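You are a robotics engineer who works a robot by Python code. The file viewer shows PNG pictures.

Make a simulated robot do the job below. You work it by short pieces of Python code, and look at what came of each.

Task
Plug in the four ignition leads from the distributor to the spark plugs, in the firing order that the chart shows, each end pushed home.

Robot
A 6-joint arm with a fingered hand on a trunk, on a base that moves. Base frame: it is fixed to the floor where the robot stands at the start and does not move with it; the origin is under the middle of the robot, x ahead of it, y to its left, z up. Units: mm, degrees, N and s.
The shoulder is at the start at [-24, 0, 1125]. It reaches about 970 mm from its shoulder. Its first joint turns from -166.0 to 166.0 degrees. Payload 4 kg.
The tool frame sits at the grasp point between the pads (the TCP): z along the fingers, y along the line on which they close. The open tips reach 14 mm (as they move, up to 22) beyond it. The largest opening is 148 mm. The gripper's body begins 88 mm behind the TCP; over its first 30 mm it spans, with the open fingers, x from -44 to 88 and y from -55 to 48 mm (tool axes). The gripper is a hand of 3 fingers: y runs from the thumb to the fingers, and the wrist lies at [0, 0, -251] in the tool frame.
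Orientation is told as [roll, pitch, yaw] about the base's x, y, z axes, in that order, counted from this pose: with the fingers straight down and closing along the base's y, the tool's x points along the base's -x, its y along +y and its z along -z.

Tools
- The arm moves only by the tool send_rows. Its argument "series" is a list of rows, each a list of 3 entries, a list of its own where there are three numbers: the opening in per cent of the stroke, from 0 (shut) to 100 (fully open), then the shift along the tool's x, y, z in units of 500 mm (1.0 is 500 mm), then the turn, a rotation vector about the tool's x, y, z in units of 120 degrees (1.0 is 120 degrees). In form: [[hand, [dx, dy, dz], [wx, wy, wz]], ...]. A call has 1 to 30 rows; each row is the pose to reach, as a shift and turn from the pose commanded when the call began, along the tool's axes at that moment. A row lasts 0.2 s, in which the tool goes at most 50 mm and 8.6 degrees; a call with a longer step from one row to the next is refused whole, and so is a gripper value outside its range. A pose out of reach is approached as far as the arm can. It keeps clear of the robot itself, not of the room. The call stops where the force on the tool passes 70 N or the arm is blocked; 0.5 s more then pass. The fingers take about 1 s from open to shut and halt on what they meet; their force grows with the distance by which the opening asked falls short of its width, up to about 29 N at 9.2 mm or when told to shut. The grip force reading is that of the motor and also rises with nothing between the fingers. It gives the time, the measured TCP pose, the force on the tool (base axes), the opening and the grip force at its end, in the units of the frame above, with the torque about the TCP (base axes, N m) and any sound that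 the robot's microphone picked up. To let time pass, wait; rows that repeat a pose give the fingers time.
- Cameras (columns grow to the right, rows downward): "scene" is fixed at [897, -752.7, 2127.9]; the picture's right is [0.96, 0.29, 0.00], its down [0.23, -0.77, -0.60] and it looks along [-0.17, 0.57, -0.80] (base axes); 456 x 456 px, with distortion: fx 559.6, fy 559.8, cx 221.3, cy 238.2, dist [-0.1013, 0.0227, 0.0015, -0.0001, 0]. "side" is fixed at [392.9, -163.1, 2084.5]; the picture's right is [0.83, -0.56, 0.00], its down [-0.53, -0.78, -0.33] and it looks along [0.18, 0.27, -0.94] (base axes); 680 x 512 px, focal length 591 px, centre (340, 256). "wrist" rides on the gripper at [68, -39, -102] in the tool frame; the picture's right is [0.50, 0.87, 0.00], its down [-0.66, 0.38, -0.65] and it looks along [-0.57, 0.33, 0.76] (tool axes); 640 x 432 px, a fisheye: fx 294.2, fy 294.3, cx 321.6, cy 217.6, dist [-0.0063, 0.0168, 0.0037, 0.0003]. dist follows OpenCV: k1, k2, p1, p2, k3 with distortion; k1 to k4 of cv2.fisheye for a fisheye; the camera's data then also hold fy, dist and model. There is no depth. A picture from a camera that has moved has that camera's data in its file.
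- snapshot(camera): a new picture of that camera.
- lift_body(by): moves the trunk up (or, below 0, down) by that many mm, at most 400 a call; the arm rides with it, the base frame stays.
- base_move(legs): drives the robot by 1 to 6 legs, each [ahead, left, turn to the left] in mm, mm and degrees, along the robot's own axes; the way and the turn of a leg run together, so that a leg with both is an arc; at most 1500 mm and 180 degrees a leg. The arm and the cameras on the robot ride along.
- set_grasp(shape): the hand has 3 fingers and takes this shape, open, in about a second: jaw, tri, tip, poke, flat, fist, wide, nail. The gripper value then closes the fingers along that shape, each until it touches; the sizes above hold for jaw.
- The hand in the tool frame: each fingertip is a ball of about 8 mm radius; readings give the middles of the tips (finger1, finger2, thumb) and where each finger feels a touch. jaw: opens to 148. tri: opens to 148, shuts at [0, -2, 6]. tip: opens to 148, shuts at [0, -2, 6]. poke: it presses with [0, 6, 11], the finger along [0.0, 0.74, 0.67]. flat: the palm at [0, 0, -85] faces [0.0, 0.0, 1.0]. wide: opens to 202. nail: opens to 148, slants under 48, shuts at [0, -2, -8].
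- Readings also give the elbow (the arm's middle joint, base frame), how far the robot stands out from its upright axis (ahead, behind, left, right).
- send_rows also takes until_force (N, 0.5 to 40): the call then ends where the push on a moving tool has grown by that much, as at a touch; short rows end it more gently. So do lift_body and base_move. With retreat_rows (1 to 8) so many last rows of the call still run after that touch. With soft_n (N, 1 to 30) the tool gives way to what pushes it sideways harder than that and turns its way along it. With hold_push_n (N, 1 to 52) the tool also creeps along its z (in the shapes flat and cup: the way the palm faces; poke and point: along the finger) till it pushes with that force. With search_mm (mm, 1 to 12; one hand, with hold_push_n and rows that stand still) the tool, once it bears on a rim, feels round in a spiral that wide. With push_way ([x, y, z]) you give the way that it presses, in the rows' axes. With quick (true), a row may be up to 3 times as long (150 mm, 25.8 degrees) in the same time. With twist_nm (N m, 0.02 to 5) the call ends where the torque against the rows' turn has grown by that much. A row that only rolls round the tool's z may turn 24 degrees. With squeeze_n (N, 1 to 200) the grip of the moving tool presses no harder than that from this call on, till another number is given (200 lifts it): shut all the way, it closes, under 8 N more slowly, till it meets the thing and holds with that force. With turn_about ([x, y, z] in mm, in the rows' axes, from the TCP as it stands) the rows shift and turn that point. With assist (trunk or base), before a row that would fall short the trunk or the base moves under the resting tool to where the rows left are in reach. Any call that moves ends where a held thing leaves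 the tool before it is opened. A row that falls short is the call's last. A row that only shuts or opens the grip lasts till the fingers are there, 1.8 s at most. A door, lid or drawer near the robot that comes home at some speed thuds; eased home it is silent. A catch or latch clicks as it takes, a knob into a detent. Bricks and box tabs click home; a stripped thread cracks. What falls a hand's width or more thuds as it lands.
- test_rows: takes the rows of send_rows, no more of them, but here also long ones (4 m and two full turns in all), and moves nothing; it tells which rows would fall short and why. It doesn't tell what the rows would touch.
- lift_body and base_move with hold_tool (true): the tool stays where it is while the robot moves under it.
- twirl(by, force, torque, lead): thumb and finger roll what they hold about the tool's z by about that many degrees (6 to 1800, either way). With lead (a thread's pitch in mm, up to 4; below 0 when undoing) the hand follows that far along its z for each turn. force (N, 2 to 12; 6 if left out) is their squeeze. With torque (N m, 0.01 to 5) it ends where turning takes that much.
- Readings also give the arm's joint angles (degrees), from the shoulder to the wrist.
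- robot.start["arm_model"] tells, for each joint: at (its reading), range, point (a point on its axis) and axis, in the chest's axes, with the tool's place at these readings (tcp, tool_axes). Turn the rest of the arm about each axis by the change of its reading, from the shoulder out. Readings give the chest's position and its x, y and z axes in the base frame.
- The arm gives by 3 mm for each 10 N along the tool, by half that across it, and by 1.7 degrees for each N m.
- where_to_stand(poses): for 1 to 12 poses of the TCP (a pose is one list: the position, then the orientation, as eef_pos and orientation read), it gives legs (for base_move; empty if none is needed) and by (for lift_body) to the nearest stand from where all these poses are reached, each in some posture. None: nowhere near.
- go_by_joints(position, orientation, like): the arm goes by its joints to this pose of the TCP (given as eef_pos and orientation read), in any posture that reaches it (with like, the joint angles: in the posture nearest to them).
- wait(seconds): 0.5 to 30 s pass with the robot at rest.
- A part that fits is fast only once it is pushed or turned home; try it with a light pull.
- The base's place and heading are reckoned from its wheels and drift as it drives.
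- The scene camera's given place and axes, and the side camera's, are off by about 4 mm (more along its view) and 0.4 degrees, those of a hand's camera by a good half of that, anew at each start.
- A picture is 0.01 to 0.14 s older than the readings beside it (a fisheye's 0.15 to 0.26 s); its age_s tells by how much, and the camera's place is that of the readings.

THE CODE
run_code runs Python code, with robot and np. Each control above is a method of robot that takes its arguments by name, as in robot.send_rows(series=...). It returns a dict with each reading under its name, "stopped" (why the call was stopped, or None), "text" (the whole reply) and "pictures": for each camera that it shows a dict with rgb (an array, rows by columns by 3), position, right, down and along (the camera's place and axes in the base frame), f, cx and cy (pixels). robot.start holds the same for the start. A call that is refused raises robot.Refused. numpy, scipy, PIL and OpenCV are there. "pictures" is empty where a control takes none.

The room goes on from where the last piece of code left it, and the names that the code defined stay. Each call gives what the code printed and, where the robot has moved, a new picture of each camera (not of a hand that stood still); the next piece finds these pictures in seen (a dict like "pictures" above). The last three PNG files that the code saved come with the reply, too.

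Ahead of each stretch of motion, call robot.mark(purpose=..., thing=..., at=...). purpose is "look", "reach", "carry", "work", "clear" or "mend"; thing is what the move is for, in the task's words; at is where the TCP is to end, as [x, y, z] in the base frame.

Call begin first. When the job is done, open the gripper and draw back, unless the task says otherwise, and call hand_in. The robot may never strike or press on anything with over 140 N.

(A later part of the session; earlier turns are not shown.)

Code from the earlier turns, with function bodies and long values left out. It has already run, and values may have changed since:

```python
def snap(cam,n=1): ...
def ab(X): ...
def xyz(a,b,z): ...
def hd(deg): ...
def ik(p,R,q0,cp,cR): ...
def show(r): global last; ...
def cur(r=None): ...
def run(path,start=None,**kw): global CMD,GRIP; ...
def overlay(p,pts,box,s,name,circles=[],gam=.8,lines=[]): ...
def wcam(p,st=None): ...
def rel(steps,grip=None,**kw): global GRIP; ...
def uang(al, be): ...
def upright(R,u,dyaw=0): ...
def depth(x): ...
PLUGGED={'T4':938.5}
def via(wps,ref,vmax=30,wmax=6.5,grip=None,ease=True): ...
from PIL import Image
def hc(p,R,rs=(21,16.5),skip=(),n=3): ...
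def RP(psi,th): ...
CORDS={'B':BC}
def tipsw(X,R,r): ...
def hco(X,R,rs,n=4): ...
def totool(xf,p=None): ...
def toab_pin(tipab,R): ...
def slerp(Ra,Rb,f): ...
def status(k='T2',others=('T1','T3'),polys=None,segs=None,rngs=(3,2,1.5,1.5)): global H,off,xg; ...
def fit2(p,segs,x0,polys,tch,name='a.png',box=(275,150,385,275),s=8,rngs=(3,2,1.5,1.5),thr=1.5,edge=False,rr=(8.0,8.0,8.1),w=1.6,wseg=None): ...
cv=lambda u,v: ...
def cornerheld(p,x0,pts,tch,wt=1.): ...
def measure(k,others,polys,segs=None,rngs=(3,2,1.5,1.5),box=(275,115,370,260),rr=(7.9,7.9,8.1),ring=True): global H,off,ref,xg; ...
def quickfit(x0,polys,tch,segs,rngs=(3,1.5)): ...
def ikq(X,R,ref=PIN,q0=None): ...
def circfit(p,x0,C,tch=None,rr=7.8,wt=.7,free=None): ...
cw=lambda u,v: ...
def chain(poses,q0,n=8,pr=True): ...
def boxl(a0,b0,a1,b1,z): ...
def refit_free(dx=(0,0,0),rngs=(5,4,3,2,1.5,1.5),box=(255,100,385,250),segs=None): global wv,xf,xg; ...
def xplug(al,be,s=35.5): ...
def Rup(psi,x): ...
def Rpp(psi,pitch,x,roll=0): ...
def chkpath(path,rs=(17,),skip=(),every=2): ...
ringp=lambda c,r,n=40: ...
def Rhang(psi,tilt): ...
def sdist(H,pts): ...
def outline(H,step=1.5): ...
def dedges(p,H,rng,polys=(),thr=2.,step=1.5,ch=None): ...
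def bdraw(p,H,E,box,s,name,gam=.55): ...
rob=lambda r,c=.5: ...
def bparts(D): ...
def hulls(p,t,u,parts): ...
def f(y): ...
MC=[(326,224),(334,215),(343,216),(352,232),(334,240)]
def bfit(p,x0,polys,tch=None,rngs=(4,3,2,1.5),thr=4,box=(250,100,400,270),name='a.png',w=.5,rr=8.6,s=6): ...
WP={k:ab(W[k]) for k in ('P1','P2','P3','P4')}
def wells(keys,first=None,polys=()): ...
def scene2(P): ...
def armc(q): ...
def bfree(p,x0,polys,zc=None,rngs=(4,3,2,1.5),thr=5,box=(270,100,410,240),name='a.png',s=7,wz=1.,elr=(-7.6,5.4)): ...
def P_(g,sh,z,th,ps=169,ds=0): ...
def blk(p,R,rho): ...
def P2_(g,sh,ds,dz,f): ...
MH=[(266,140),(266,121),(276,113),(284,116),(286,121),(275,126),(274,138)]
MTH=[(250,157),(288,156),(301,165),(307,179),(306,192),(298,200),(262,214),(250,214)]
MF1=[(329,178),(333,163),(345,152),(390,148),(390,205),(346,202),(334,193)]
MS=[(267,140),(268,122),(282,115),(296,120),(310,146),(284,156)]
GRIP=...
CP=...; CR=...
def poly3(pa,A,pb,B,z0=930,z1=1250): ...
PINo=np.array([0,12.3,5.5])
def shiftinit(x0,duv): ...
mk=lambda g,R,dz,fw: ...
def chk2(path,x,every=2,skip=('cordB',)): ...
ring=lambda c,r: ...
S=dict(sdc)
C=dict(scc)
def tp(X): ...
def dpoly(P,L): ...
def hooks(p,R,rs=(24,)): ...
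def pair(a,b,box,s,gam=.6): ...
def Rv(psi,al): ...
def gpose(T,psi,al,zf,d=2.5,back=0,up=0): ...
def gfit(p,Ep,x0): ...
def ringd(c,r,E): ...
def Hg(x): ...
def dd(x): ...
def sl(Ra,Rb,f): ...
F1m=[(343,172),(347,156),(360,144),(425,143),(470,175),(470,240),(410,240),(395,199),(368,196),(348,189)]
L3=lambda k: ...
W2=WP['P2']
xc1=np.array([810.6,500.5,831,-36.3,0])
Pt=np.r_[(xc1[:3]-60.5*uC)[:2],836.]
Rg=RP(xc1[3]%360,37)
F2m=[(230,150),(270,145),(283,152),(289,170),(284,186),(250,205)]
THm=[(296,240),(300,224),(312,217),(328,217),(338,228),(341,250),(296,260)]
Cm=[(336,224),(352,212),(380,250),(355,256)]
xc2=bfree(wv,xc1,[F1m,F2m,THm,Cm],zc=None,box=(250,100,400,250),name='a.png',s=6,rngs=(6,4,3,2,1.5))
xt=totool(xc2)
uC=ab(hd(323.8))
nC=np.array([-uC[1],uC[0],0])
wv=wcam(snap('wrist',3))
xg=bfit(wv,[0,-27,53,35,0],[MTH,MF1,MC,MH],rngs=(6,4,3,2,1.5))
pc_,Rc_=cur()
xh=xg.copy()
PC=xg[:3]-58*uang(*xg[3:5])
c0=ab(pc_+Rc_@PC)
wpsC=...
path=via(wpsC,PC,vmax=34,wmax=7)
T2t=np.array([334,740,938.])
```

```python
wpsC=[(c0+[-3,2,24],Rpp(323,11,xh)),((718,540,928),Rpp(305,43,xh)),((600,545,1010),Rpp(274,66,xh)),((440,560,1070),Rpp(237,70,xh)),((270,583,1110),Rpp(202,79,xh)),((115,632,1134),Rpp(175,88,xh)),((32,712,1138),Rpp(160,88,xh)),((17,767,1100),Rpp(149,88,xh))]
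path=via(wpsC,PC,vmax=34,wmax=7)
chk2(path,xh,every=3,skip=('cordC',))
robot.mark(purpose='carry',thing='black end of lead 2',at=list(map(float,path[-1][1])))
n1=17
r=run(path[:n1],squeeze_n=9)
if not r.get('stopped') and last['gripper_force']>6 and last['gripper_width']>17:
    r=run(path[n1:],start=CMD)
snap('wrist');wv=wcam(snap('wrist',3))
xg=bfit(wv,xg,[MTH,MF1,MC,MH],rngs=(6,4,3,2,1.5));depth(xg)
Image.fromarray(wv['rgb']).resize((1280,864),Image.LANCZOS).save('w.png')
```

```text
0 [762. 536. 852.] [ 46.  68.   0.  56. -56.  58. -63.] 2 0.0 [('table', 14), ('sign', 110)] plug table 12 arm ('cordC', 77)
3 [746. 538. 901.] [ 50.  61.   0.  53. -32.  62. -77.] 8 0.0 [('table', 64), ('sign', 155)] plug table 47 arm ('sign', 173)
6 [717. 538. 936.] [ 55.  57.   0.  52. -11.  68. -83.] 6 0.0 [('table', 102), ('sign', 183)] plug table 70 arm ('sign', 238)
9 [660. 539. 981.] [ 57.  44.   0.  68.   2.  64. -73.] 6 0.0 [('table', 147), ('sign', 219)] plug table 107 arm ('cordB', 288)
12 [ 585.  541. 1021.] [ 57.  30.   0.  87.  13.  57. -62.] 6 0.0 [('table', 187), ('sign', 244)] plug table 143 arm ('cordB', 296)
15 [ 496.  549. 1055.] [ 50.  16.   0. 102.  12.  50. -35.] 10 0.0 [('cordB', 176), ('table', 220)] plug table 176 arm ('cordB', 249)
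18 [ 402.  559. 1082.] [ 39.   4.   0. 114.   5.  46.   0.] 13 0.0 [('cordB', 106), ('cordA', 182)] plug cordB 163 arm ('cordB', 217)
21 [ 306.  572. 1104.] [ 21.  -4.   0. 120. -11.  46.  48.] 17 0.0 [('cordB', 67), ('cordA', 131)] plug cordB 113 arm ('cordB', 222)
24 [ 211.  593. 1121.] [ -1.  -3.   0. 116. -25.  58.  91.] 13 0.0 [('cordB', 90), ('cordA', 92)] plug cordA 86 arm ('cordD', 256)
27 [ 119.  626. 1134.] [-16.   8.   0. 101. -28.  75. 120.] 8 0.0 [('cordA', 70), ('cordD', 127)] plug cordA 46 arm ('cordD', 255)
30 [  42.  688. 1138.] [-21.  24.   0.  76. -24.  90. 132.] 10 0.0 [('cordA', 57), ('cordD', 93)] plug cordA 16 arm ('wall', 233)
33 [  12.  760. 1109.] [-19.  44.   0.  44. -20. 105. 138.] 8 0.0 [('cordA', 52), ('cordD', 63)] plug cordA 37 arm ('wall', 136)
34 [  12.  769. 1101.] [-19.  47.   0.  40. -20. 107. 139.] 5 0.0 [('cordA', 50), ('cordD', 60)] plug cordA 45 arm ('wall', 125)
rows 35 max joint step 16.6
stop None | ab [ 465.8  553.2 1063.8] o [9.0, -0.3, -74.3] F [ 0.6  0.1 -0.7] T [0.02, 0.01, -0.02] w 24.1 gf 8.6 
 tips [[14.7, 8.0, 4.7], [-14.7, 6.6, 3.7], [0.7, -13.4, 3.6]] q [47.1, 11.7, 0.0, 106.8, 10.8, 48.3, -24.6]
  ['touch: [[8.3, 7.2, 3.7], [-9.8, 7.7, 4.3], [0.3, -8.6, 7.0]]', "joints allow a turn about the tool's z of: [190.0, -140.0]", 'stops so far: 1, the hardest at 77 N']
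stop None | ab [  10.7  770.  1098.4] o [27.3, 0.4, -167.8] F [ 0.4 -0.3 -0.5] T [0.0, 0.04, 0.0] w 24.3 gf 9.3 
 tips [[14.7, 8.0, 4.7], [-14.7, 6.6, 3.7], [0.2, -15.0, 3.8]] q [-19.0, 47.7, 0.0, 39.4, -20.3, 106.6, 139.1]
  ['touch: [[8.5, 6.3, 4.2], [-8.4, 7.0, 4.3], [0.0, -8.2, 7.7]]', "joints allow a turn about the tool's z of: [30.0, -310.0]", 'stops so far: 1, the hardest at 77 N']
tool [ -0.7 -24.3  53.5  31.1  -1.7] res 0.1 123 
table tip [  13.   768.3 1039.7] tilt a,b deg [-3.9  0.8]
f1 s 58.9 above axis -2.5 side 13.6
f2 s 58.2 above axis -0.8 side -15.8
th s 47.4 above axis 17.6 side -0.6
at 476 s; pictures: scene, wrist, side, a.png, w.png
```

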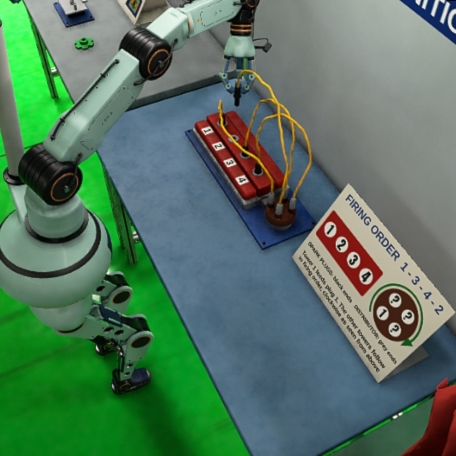

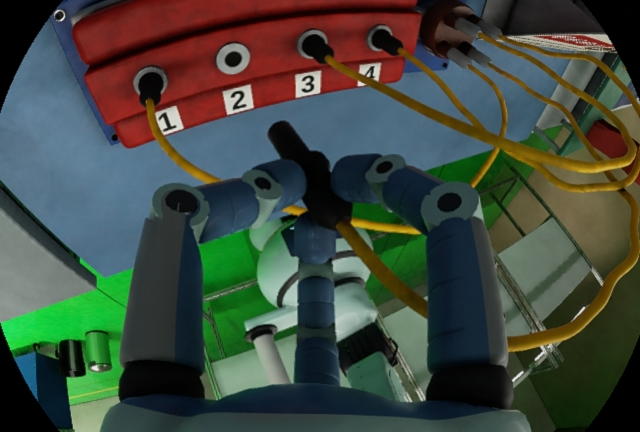

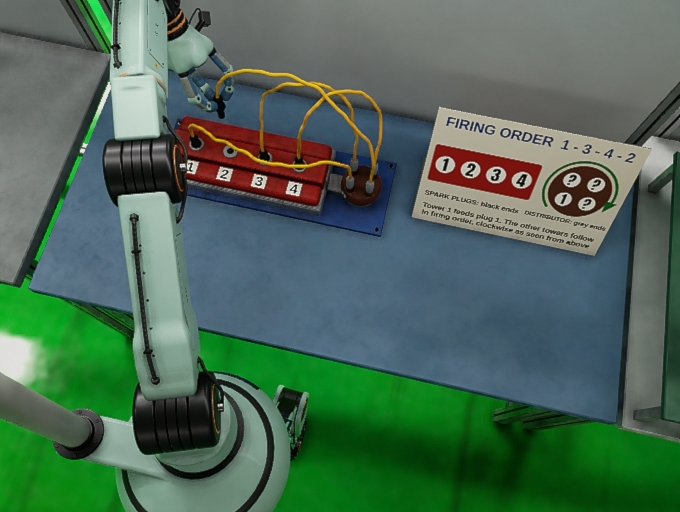

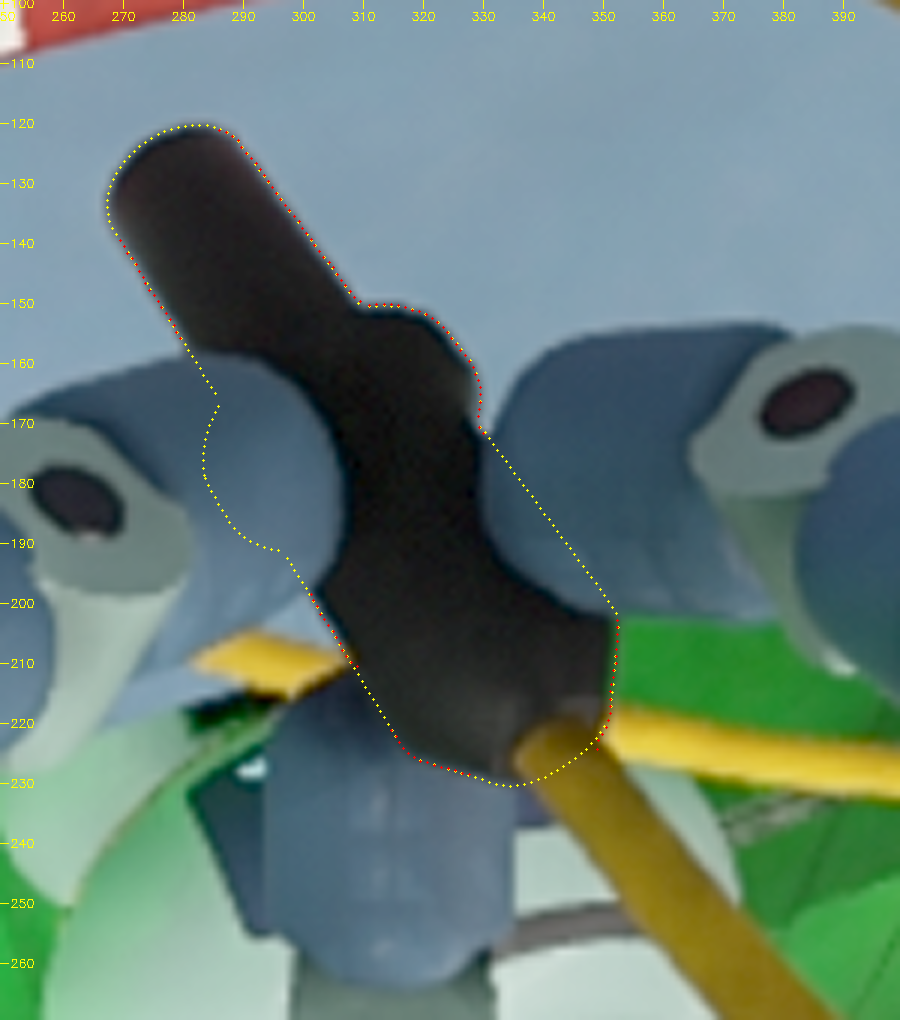

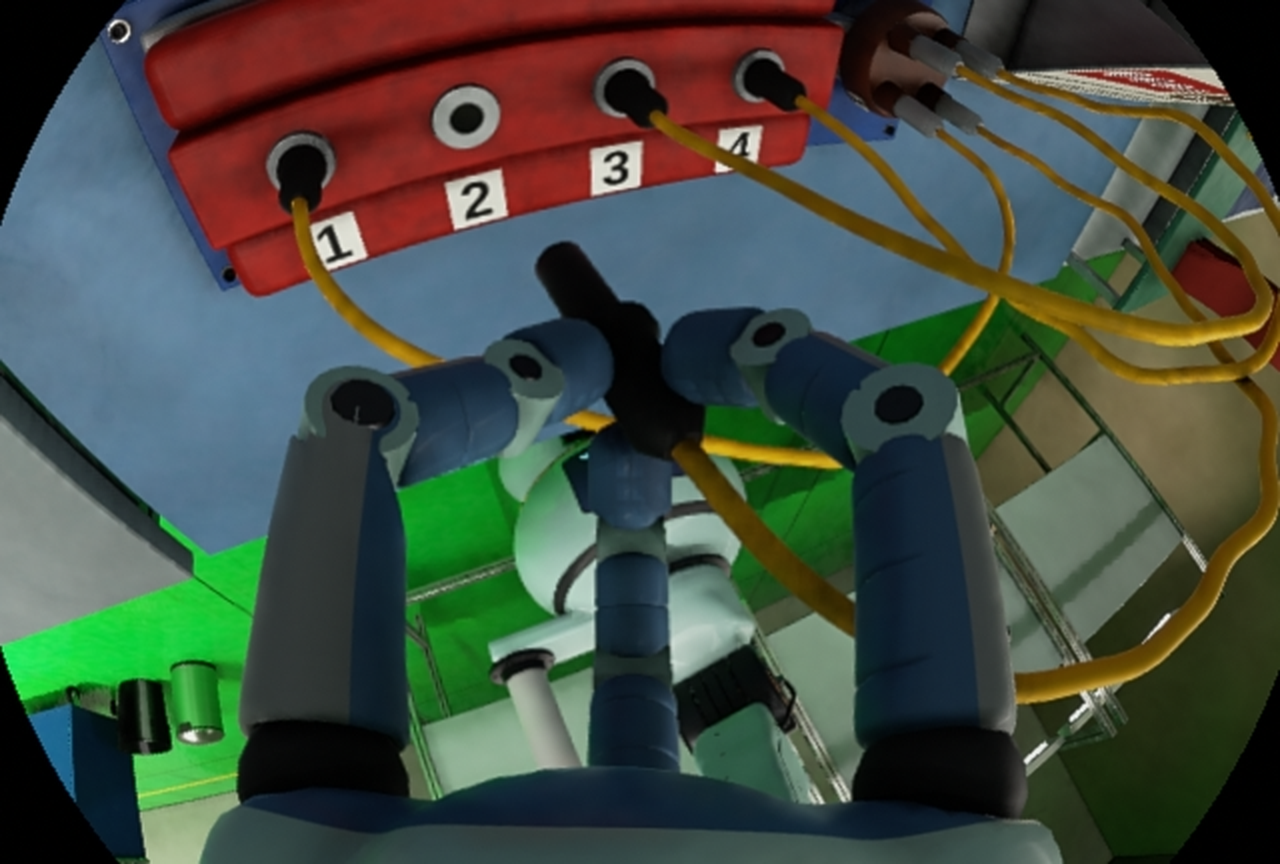

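```python
d2,uv=wells(['P2'])
xh=np.array([-.2,-24,54,30.3,-1.]);H=W2+d2*[1,1,0];print(H)
tipT=xh[:3]
wps=[((H[0]+8,H[1]+10,990),Rpp(137,90,xh)),((H[0]+6,H[1]+7,945),Rpp(130,90,xh)),((H[0],H[1],914),Rpp(129,90,xh))]
path=via(wps,tipT,vmax=22,wmax=5)
chk2(path,xh,every=1,skip=('cordC',))
robot.mark(purpose='carry',thing='black end of lead 2',at=list(map(float,path[-1][1])))
r=run(path,squeeze_n=9)
snap('wrist');wv=wcam(snap('wrist',3))
xg=bfit(wv,xh,[MTH,MF1,MC,MH],rngs=(4,3,2,1.5));depth(xg)
d2,uv=wells(['P2'],polys=[MS]);H=W2+d2*[1,1,0];print('H',H)
pp,R=wv['st'];tip=ab(pp+R@xg[:3])
overlay(wv,[xyz(*H),xyz(*tip)],(230,75,330,175),9,'b.png',gam=.5,lines=[ringp(W2+d2,16.2),ringp(W2+d2,7.7),ringp(tip,7.2)])
```

```text
P2 [ 1.5 -0.1  0. ] 16.1 [ 1.6 -0.3  0. ] 7.8
offset [1.4 0.2 1. ] res 0.0
[ 10.1 761.6 902. ]
0 [  11.  771. 1092.] [-19.  49.   0.  38. -20. 107. 140.] 1 0.0 [('cordA', 46), ('cordD', 59)] plug cordA 46 arm ('wall', 120)
1 [  13.  773. 1077.] [-18.  52.   0.  35. -19. 109. 144.] 3 0.0 [('cordA', 39), ('cordD', 56)] plug cordA 48 arm ('wall', 109)
2 [  13.  775. 1060.] [-18.  56.   0.  31. -19. 111. 147.] 4 0.0 [('cordA', 30), ('cordD', 52)] plug cordA 50 arm ('wall', 99)
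3 [  13.  776. 1043.] [-17.  59.   0.  28. -18. 112. 150.] 3 0.0 [('cordA', 25), ('cordD', 50)] plug cordA 52 arm ('wall', 91)
4 [  12.  775. 1026.] [-17.  60.   0.  29. -17. 111. 153.] 3 0.0 [('cordA', 18), ('cordD', 49)] plug cordA 57 arm ('wall', 88)
5 [  12.  773. 1008.] [-16.  61.   0.  30. -15. 110. 156.] 3 0.0 [('cordA', 9), ('cordD', 48)] plug ridge 47 arm ('wall', 85)
6 [  9. 771. 990.] [-16.  61.   0.  33. -14. 107. 158.] 3 0.0 [('cordA', 5), ('cordD', 47)] plug ridge 29 arm ('wall', 86)
7 [  7. 768. 979.] [-17.  60.   0.  35. -14. 105. 159.] 2 0.0 [('cordA', 5), ('cordD', 48)] plug ridge 17 arm ('wall', 88)
8 [  5. 766. 973.] [-17.  60.   0.  36. -14. 104. 159.] 1 0.0 [('cordA', 5), ('cordD', 48)] plug ridge 11 arm ('wall', 90)
rows 9 max joint step 3.8
stop None | ab [  5.9 765.4 972.6] o [30.1, 0.5, 172.1] F [-0.3  1.1  0.4] T [-0.02, 0.01, 0.01] w 23.0 gf 8.7 
 tips [[14.9, 6.3, 4.0], [-14.9, 6.3, 4.1], [0.2, -13.3, 3.2]] q [-16.6, 59.4, 0.0, 37.8, -13.3, 103.5, 159.3]
  ['touch: [[9.4, 5.5, 3.6], [-8.1, 5.9, 4.1], [-0.4, -7.7, 6.7]]', "joints allow a turn about the tool's z of: [10.0, -330.0]", 'stops so far: 1, the hardest at 77 N']
tool [ -0.5 -24.7  53.9  31.1  -1.4] res 0.08 115 
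table tip [  9.4 761.  913.6] tilt a,b deg [-1.3  0.2]
f1 s 59.1 above axis -0.8 side 14.0
f2 s 58.3 above axis -0.8 side -15.8
th s 49.3 above axis 16.4 side -0.5
P2 [ 2.2 -0.7  0. ] 16.3 [ 2.3 -1.3  0. ] 8.0
offset [ 2.3 -0.2  1. ] res 0.0
H [ 10.9 761.2 902. ]
at 479 s; pictures: scene, wrist, side, a.png, b.png
```

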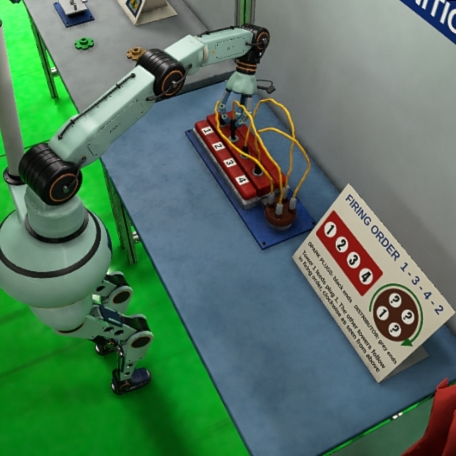

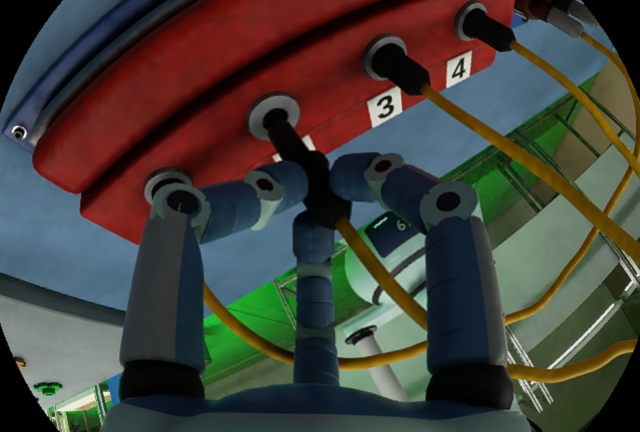

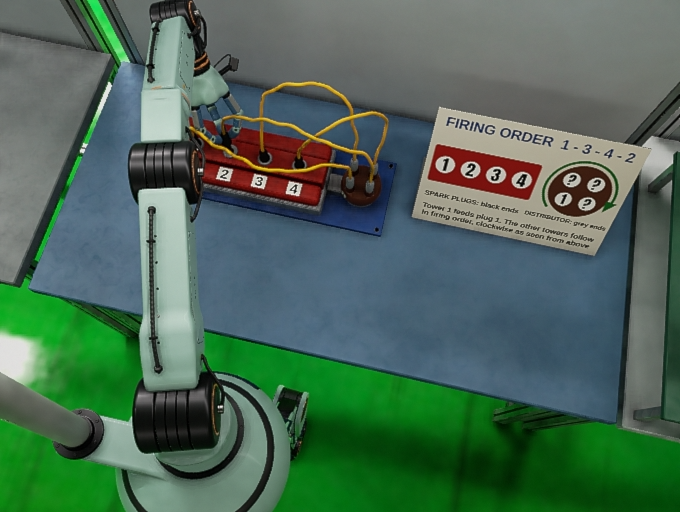

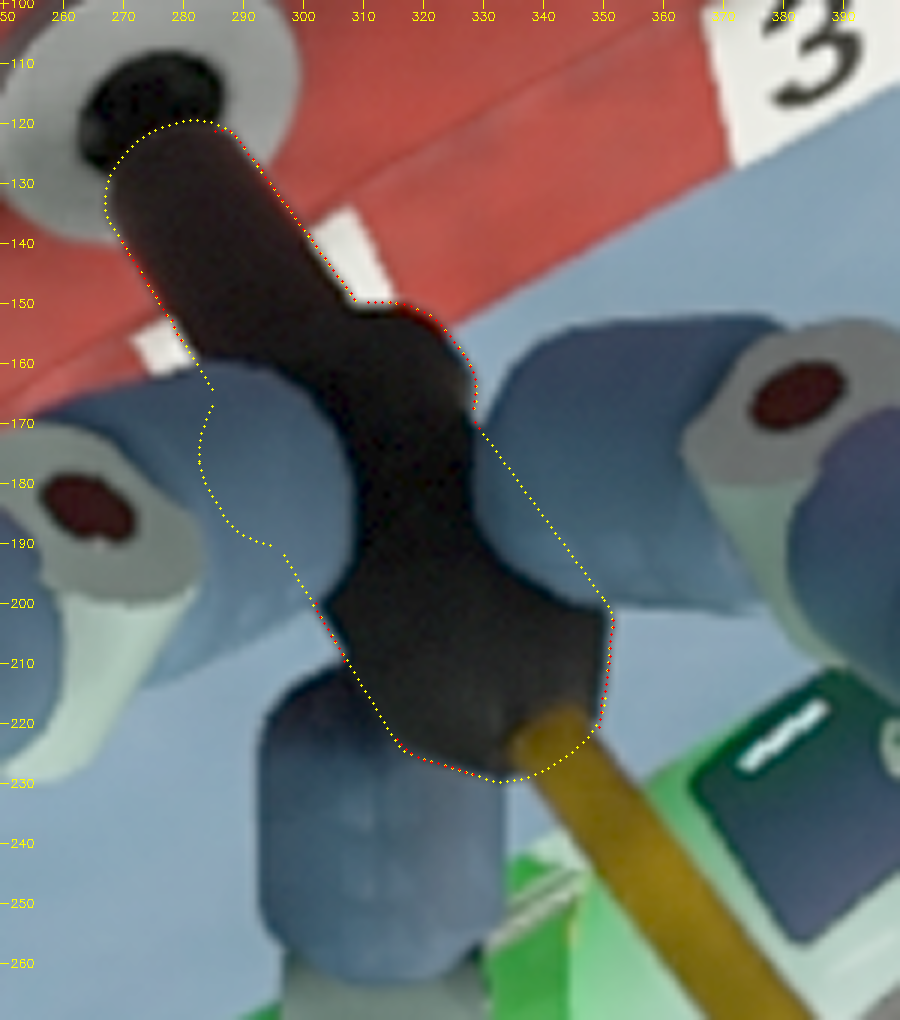

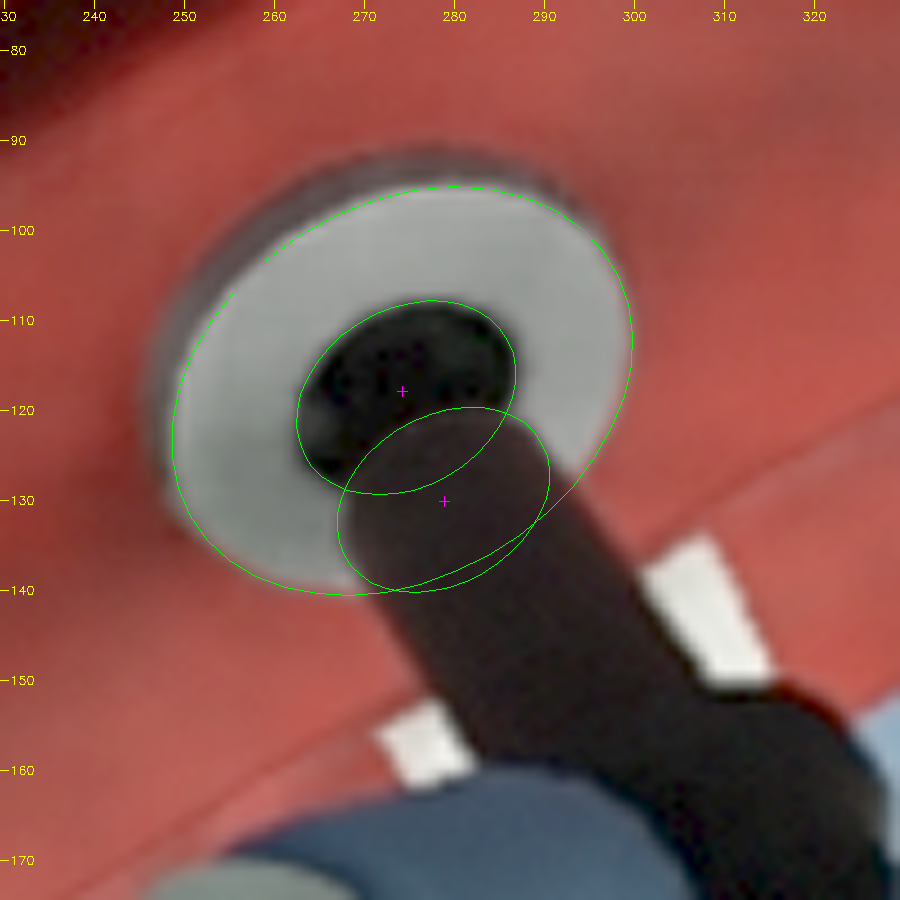

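```python
pc_,Rc_=cur();ug=uang(*xg[3:5]);Ru=upright(Rc_,ug);tipT=xg[:3]
path=[(GRIP,xyz(H[0]-.5,H[1],911)-Ru@tipT,Ru)]+[(GRIP,xyz(H[0],H[1],z)-Ru@tipT,Ru) for z in (908,905,902,898,894,890,886)]
robot.mark(purpose='work',thing='black end of lead 2 into spark plug well 2',at=list(map(float,xyz(H[0],H[1],868)-Ru@tipT)))
r=run(path,until_force=5,squeeze_n=9)
snap('wrist');wv=wcam(snap('wrist',3))
pp,R=wv['st'];tip=ab(pp+R@xg[:3]);print(tip)
overlay(wv,[],(235,90,375,230),7,'b.png',gam=.5)
```

```text
stop stopped in row 8: the force on the tool changed by as much as was asked; the commanded pose now lies on the row's line, as far along as the tool got | ab [  5.5 765.6 948.8] o [31.2, 1.5, 172.0] F [-0.6 -0.5 -1.6] T [0.03, -0.03, -0.02] w 21.5 gf 8.8 
 tips [[14.3, 6.0, 3.9], [-15.1, 6.0, 4.8], [0.2, -13.3, 3.2]] q [-17.0, 61.9, 0.0, 36.8, -14.4, 102.9, 160.3]
  ['touch: [[8.5, 6.3, 5.0], [-10.4, 6.5, 5.0], [0.4, -8.5, 7.4]]', "joints allow a turn about the tool's z of: [10.0, -330.0]", 'stops so far: 1, the hardest at 77 N', "stopped in row 8: the force on the tool changed by as much as was asked; the commanded pose now lies on the row's line, as far along as the tool got"]
[ 10.6 761.  889.9]
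at 481 s; pictures: scene, wrist, side, b.png
```

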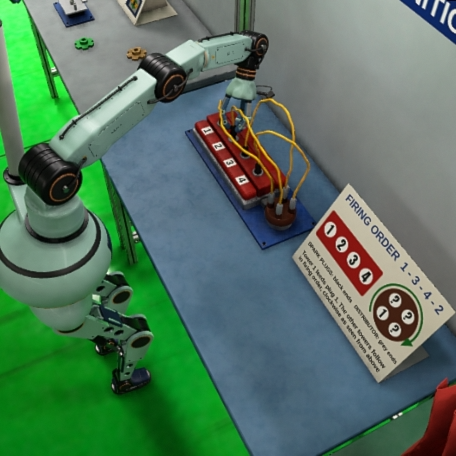

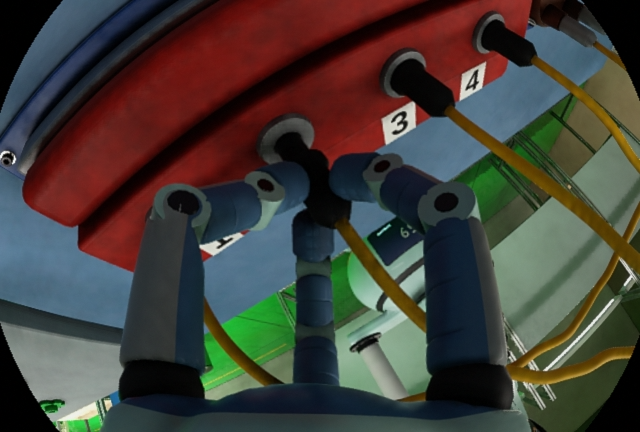

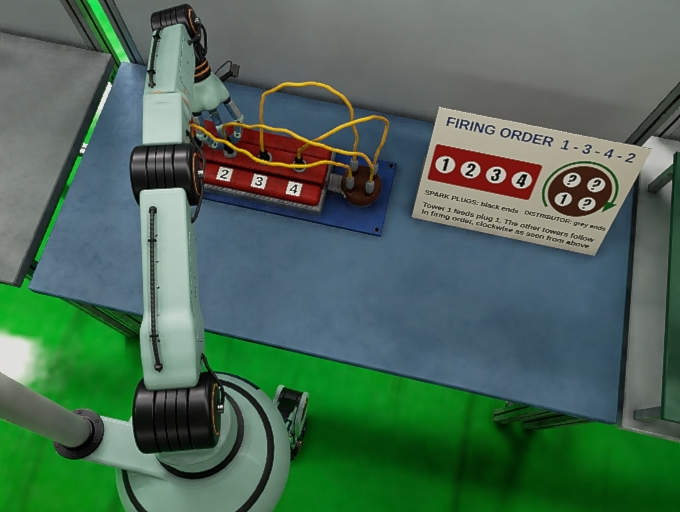

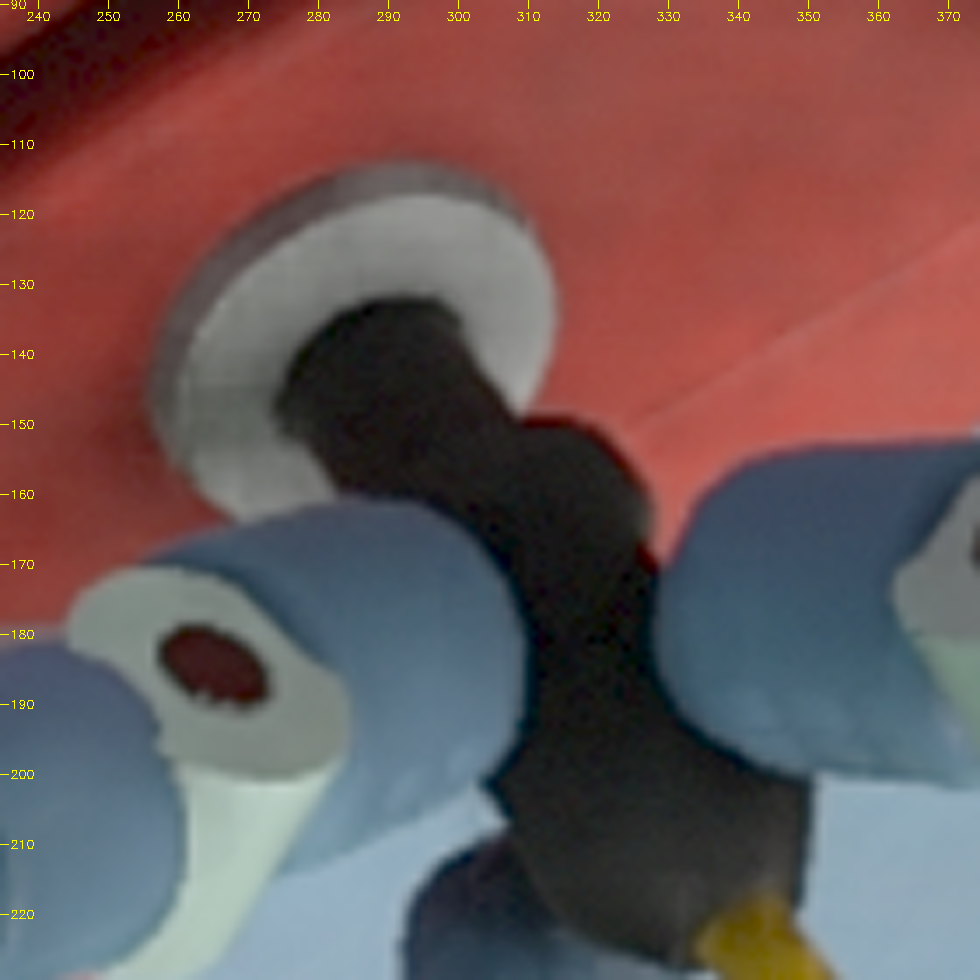

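```python
r=rel([(0,0,-d) for d in (2,6,10,14,18,22,26,30,33,36)],grip=3,squeeze_n=17,until_force=22)
snap('wrist');wv=wcam(snap('wrist',3))
pp,R=wv['st'];tip=ab(pp+R@xg[:3]);print(tip)
overlay(wv,[],(245,110,385,250),7,'b.png',gam=.45)
```

```text
stop stopped in row 10: the force on the tool changed by as much as was asked; the commanded pose now lies on the row's line, as far along as the tool got | ab [  5.5 767.5 928. ] o [31.1, 1.6, 172.0] F [-1.3  1.9  4.1] T [0.03, 0.01, -0.02] w 21.8 gf 17.1 
 tips [[14.3, 6.0, 3.9], [-14.9, 5.9, 3.9], [-0.5, -10.7, 1.0]] q [-16.9, 63.9, 0.0, 36.3, -14.4, 101.4, 160.6]
  ['touch: [[8.5, 6.2, 3.2], [-9.4, 6.3, 4.5], [-0.7, -6.3, 7.2]]', "joints allow a turn about the tool's z of: [10.0, -330.0]", 'heard: snap', 'stops so far: 1, the hardest at 77 N', "stopped in row 10: the force on the tool changed by as much as was asked; the commanded pose now lies on the row's line, as far along as the tool got"]
[ 10.6 763.  869.1]
at 484 s; pictures: scene, wrist, side, b.png
```

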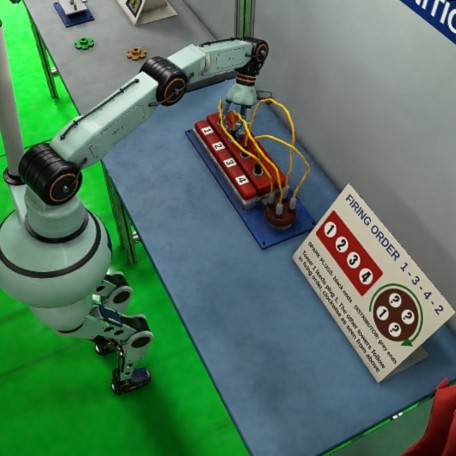

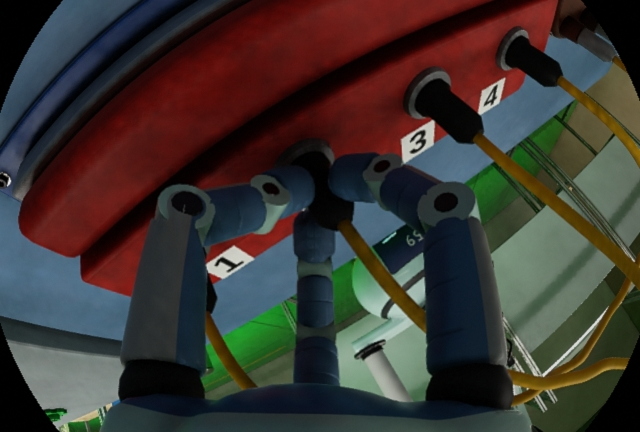

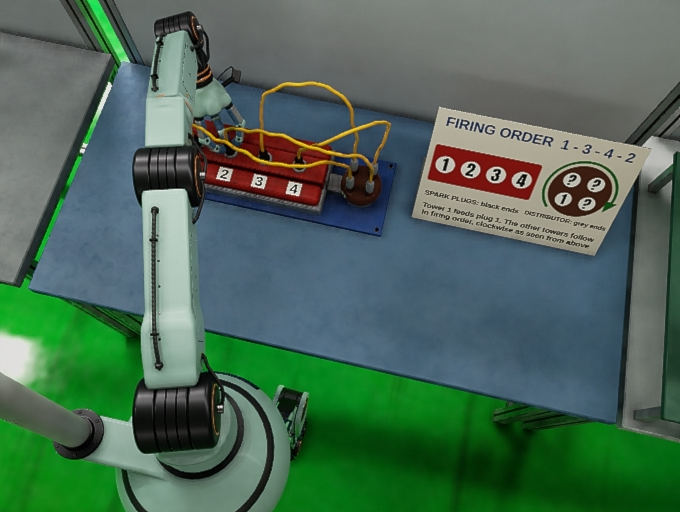

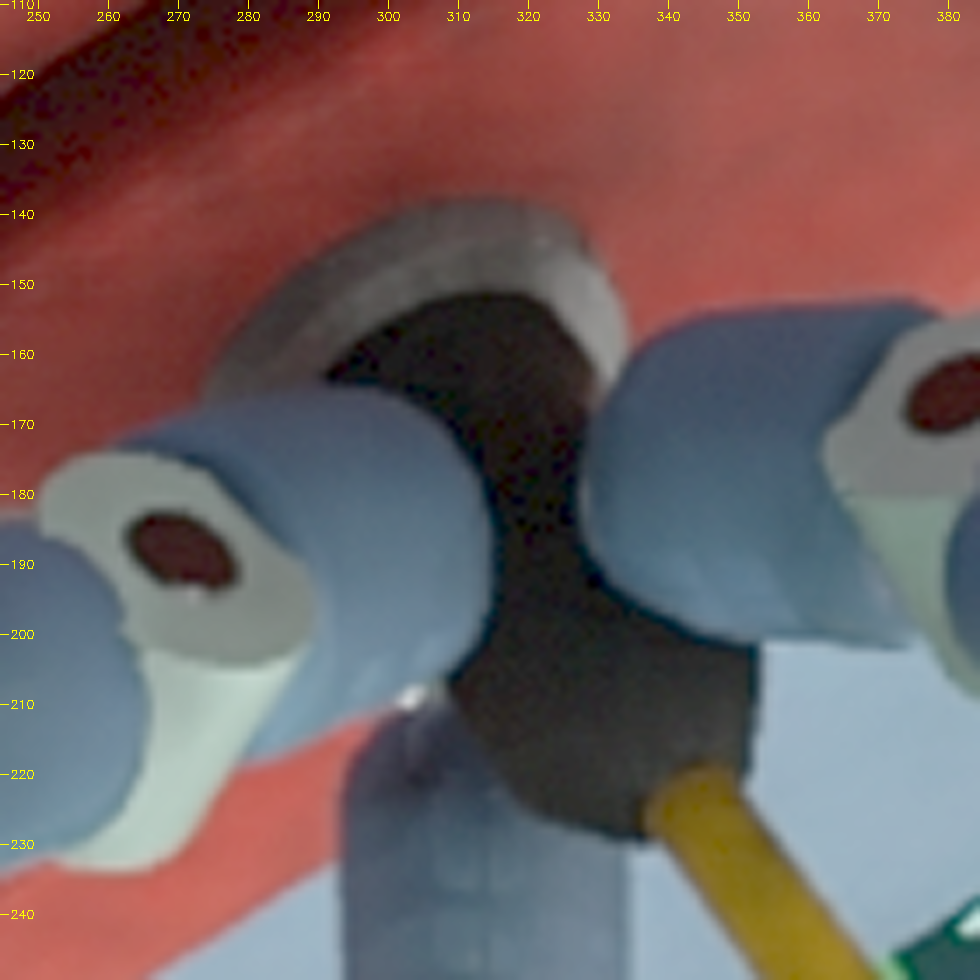

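```python
pc_,Rc_=cur();wv_push=wv
robot.mark(purpose='work',thing='black end of lead 2 (light pull check)',at=list(map(float,pc_+[0,0,3])))
r=rel([(0,0,3),(0,0,5.5),(0,0,7),(0,0,7),(0,0,7)],grip=3,squeeze_n=14)
snap('wrist');wv=wcam(snap('wrist',4))
Image.fromarray(pair(wv_push['rgb'],wv['rgb'],(270,125,360,240),7,.45)).save('b.png')
sd=snap('side',6);sc=snap('scene',6);S['rgb']=sd['rgb'];C['rgb']=sc['rgb']
overlay(S,[],(165,60,420,210),5,'c.png',lines=[L3(k) for k in 'A'])
overlay(C,[],(195,75,325,225),7,'d.png',lines=[L3(k) for k in 'A'])
```

```text
stop None | ab [  3.6 767.1 930.2] o [31.1, 1.5, 172.0] F [ 0.8  1.9 -9.2] T [0.05, -0.02, 0.03] w 19.7 gf 14.0 
 tips [[14.4, 5.3, 5.4], [-15.3, 5.5, 3.6], [-0.3, -11.7, 3.1]] q [-16.9, 63.1, 0.0, 37.4, -14.3, 101.0, 160.7]
  ['mean force: [1.87, 0.78, -8.85]', 'touch: [[9.2, 5.1, 4.8], [-8.8, 4.6, 5.4], [0.1, -7.3, 5.7]]', "joints allow a turn about the tool's z of: [10.0, -330.0]", 'stops so far: 1, the hardest at 77 N']
at 485 s; pictures: scene, wrist, side, b.png, c.png, d.png
```

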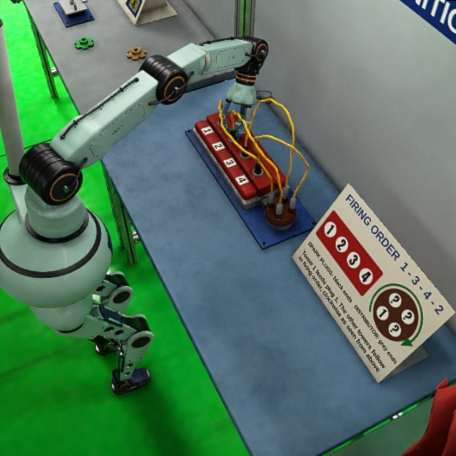

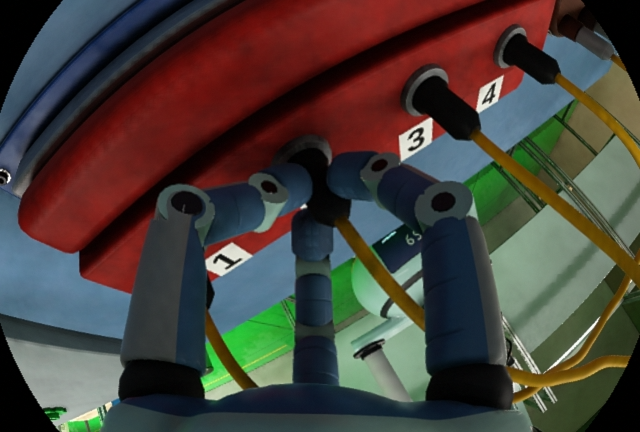

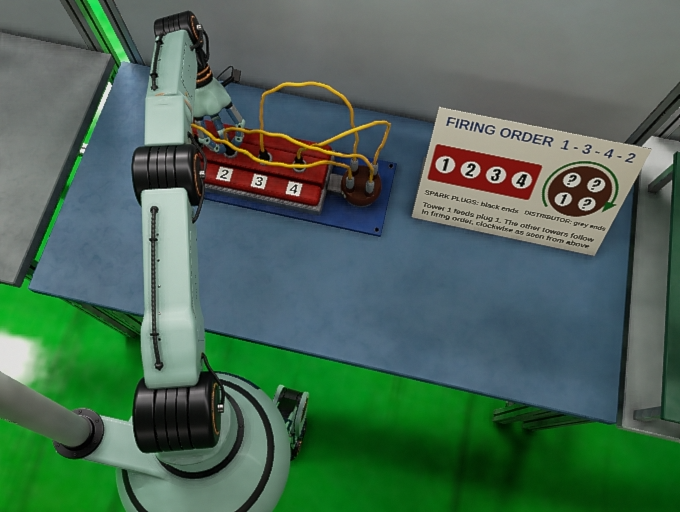

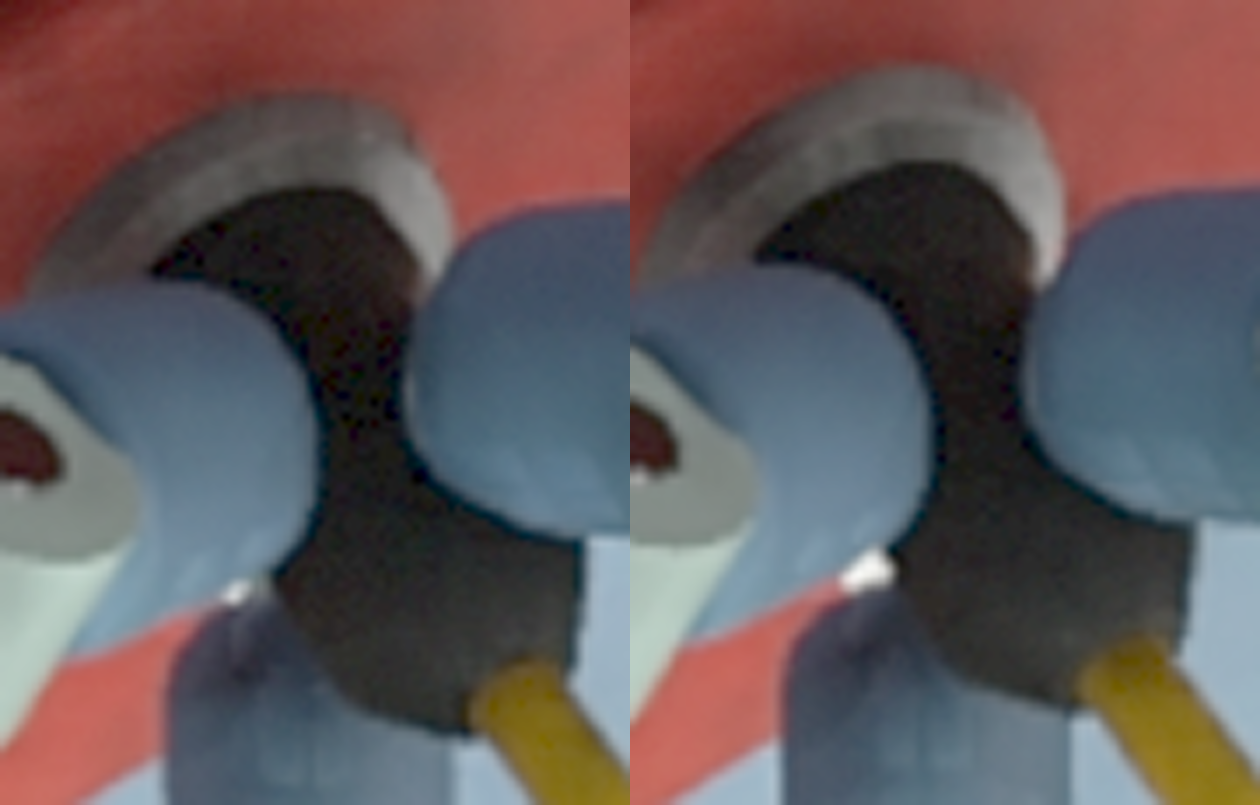

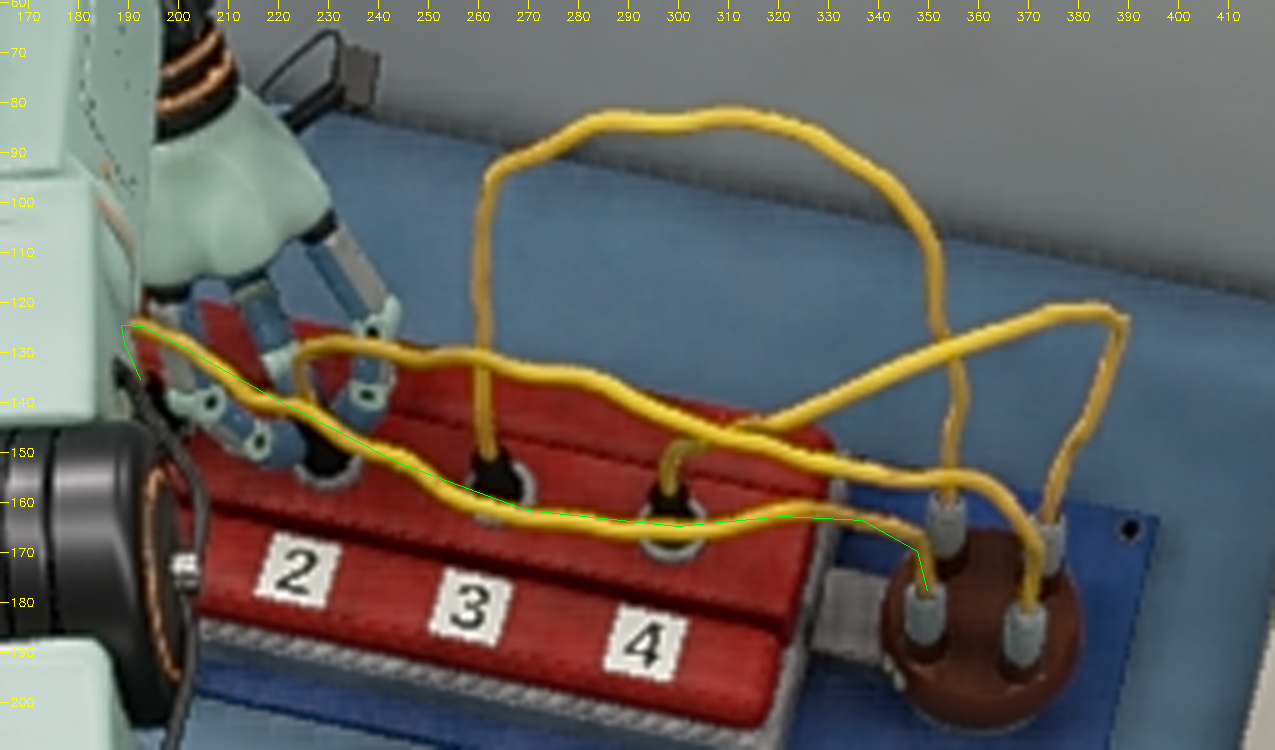

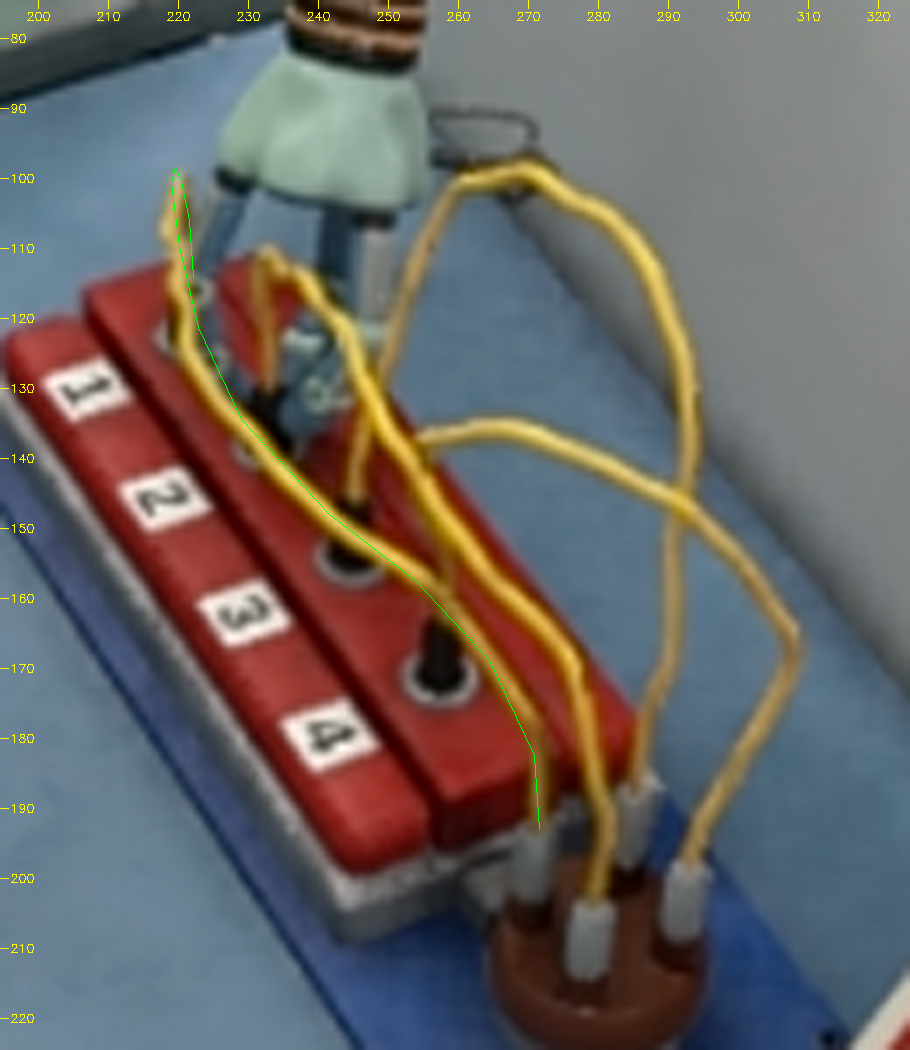

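```python
PLUGGED['P2']=938
CORDS['C']=np.array([(9,761,938),(10,760,985),(15,752,1020),(35,745,1050),(80,738,1075),(150,728,1095),(230,725,1085),(300,728,1050),(328,737,1000),(334,740,938)],float)
W1=WP['P1']+[2,-.3,0]
pc_,Rc_=cur();t0=ab(pc_);h=ab(hd(129))
pg,Rg=gpose(W1,152,31,927);G=ab(pg);h1=ab(hd(152));print(G)
pre=[(22.5,xyz(*(t0+[0,0,-4])),Rc_),(22.5,xyz(*(t0+[0,0,-4])),Rc_),(22.5,xyz(*(t0+[0,0,4])),Rc_),(22.5,xyz(*(t0+2*h+[0,0,17])),Rc_)]
wps=[(t0+h*10+[3,2,28],sl(Rc_,Rg,.1),22.5),((-18,802,965),sl(Rc_,Rg,.55),22.5),((-65,812,965),sl(Rc_,Rg,.9),22.5),((-98,792,962),Rg,22),(G+h1*7+[0,0,26],Rg,22)]
path=via(wps,np.zeros(3),vmax=20,wmax=5)
full=pre+path[2:]
q=np.array(last['joint angles'])
for i,(g,p,R) in enumerate(full):
    q2,e=ik(p,R,q,CP,CR)
    print(i,ab(p).round(),q2.round(),round(abs(q2-q).max()),round(e,1),[(k,round(d)) for k,d,_ in hc(p,R,rs=(24,),n=2)],{k:v[:2] for k,v in hooks(p,R).items() if min(v[:2])<50},armc(q2));q=q2
print([(k,round(d)) for k,d,_ in hc(pg,Rg,rs=(24,15),n=3,skip=('bootP1',))],hooks(pg,Rg))
```

```text
[-74.7 763.6 927.1]
0 [  4. 767. 926.] [-17.  65.   0.  35. -14. 102. 161.] 2 0.0 [('ridge', 2), ('bootP2', 3)] {'A': (17, 91), 'C': (30, 80)} ('cordA', 71)
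1 [  4. 767. 926.] [-17.  65.   0.  35. -14. 102. 161.] 0 0.0 [('ridge', 2), ('bootP2', 3)] {'A': (17, 91), 'C': (30, 80)} ('cordA', 71)
2 [  4. 767. 934.] [-17.  64.   0.  35. -14. 103. 161.] 1 0.0 [('bootP2', 3), ('ridge', 10)] {'A': (20, 92), 'C': (34, 82)} ('cordA', 77)
3 [  2. 769. 947.] [-17.  64.   0.  33. -14. 105. 160.] 2 0.0 [('bootP2', 8), ('cordA', 8)] {'A': (28, 96), 'C': (43, 87)} ('cordA', 85)
4 [ -4. 785. 962.] [-18.  73.   0.  12. -18. 115. 152.] 21 1.1 [('cordA', 8), ('cordC', 11)] {'A': (47, 109)} ('cordA', 69)
5 [-13. 798. 965.] [-19.  73.   0.  12. -19. 113. 148.] 4 8.3 [('cordA', 9), ('cordC', 20)] {} ('cordA', 76)
6 [-27. 806. 965.] [-21.  72.   0.  12. -21. 111. 145.] 3 13.3 [('cordA', 8), ('bootP2', 34)] {} ('cordA', 82)
7 [-45. 810. 965.] [-22.  72.   0.  12. -21. 110. 143.] 2 18.3 [('cordA', 12), ('bootP1', 29)] {} ('cordA', 90)
8 [-63. 812. 965.] [-24.  72.   0.  12. -22. 109. 142.] 2 22.0 [('cordA', 12), ('bootP1', 25)] {} ('cordA', 99)
9 [-81. 808. 964.] [-26.  73.   0.  12. -22. 109. 142.] 2 23.4 [('cordA', 16), ('bootP1', 23)] {} ('cordA', 108)
10 [-96. 797. 963.] [-27.  73.   0.  12. -22. 109. 143.] 1 20.6 [('cordA', 20), ('bootP1', 22)] {} ('cordA', 116)
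11 [-94. 780. 958.] [-27.  73.   0.  12. -22. 111. 143.] 2 9.6 [('cordA', 15), ('bootP1', 17)] {} ('cordA', 114)
12 [-86. 771. 955.] [-27.  74.   0.  12. -22. 112. 143.] 1 1.4 [('cordA', 12), ('bootP1', 13)] {} ('cordA', 109)
13 [-81. 767. 953.] [-27.  68.   0.  24. -21. 107. 145.] 12 0.0 [('bootP1', 11), ('cordA', 12)] {} ('cordA', 120)
[('ridge', 2), ('cordA', 9), ('cover', 9)] {'A': (40, 85, 12), 'C': (96, 137, 50)}
at 485 s; pictures: none, as the robot has not moved
```

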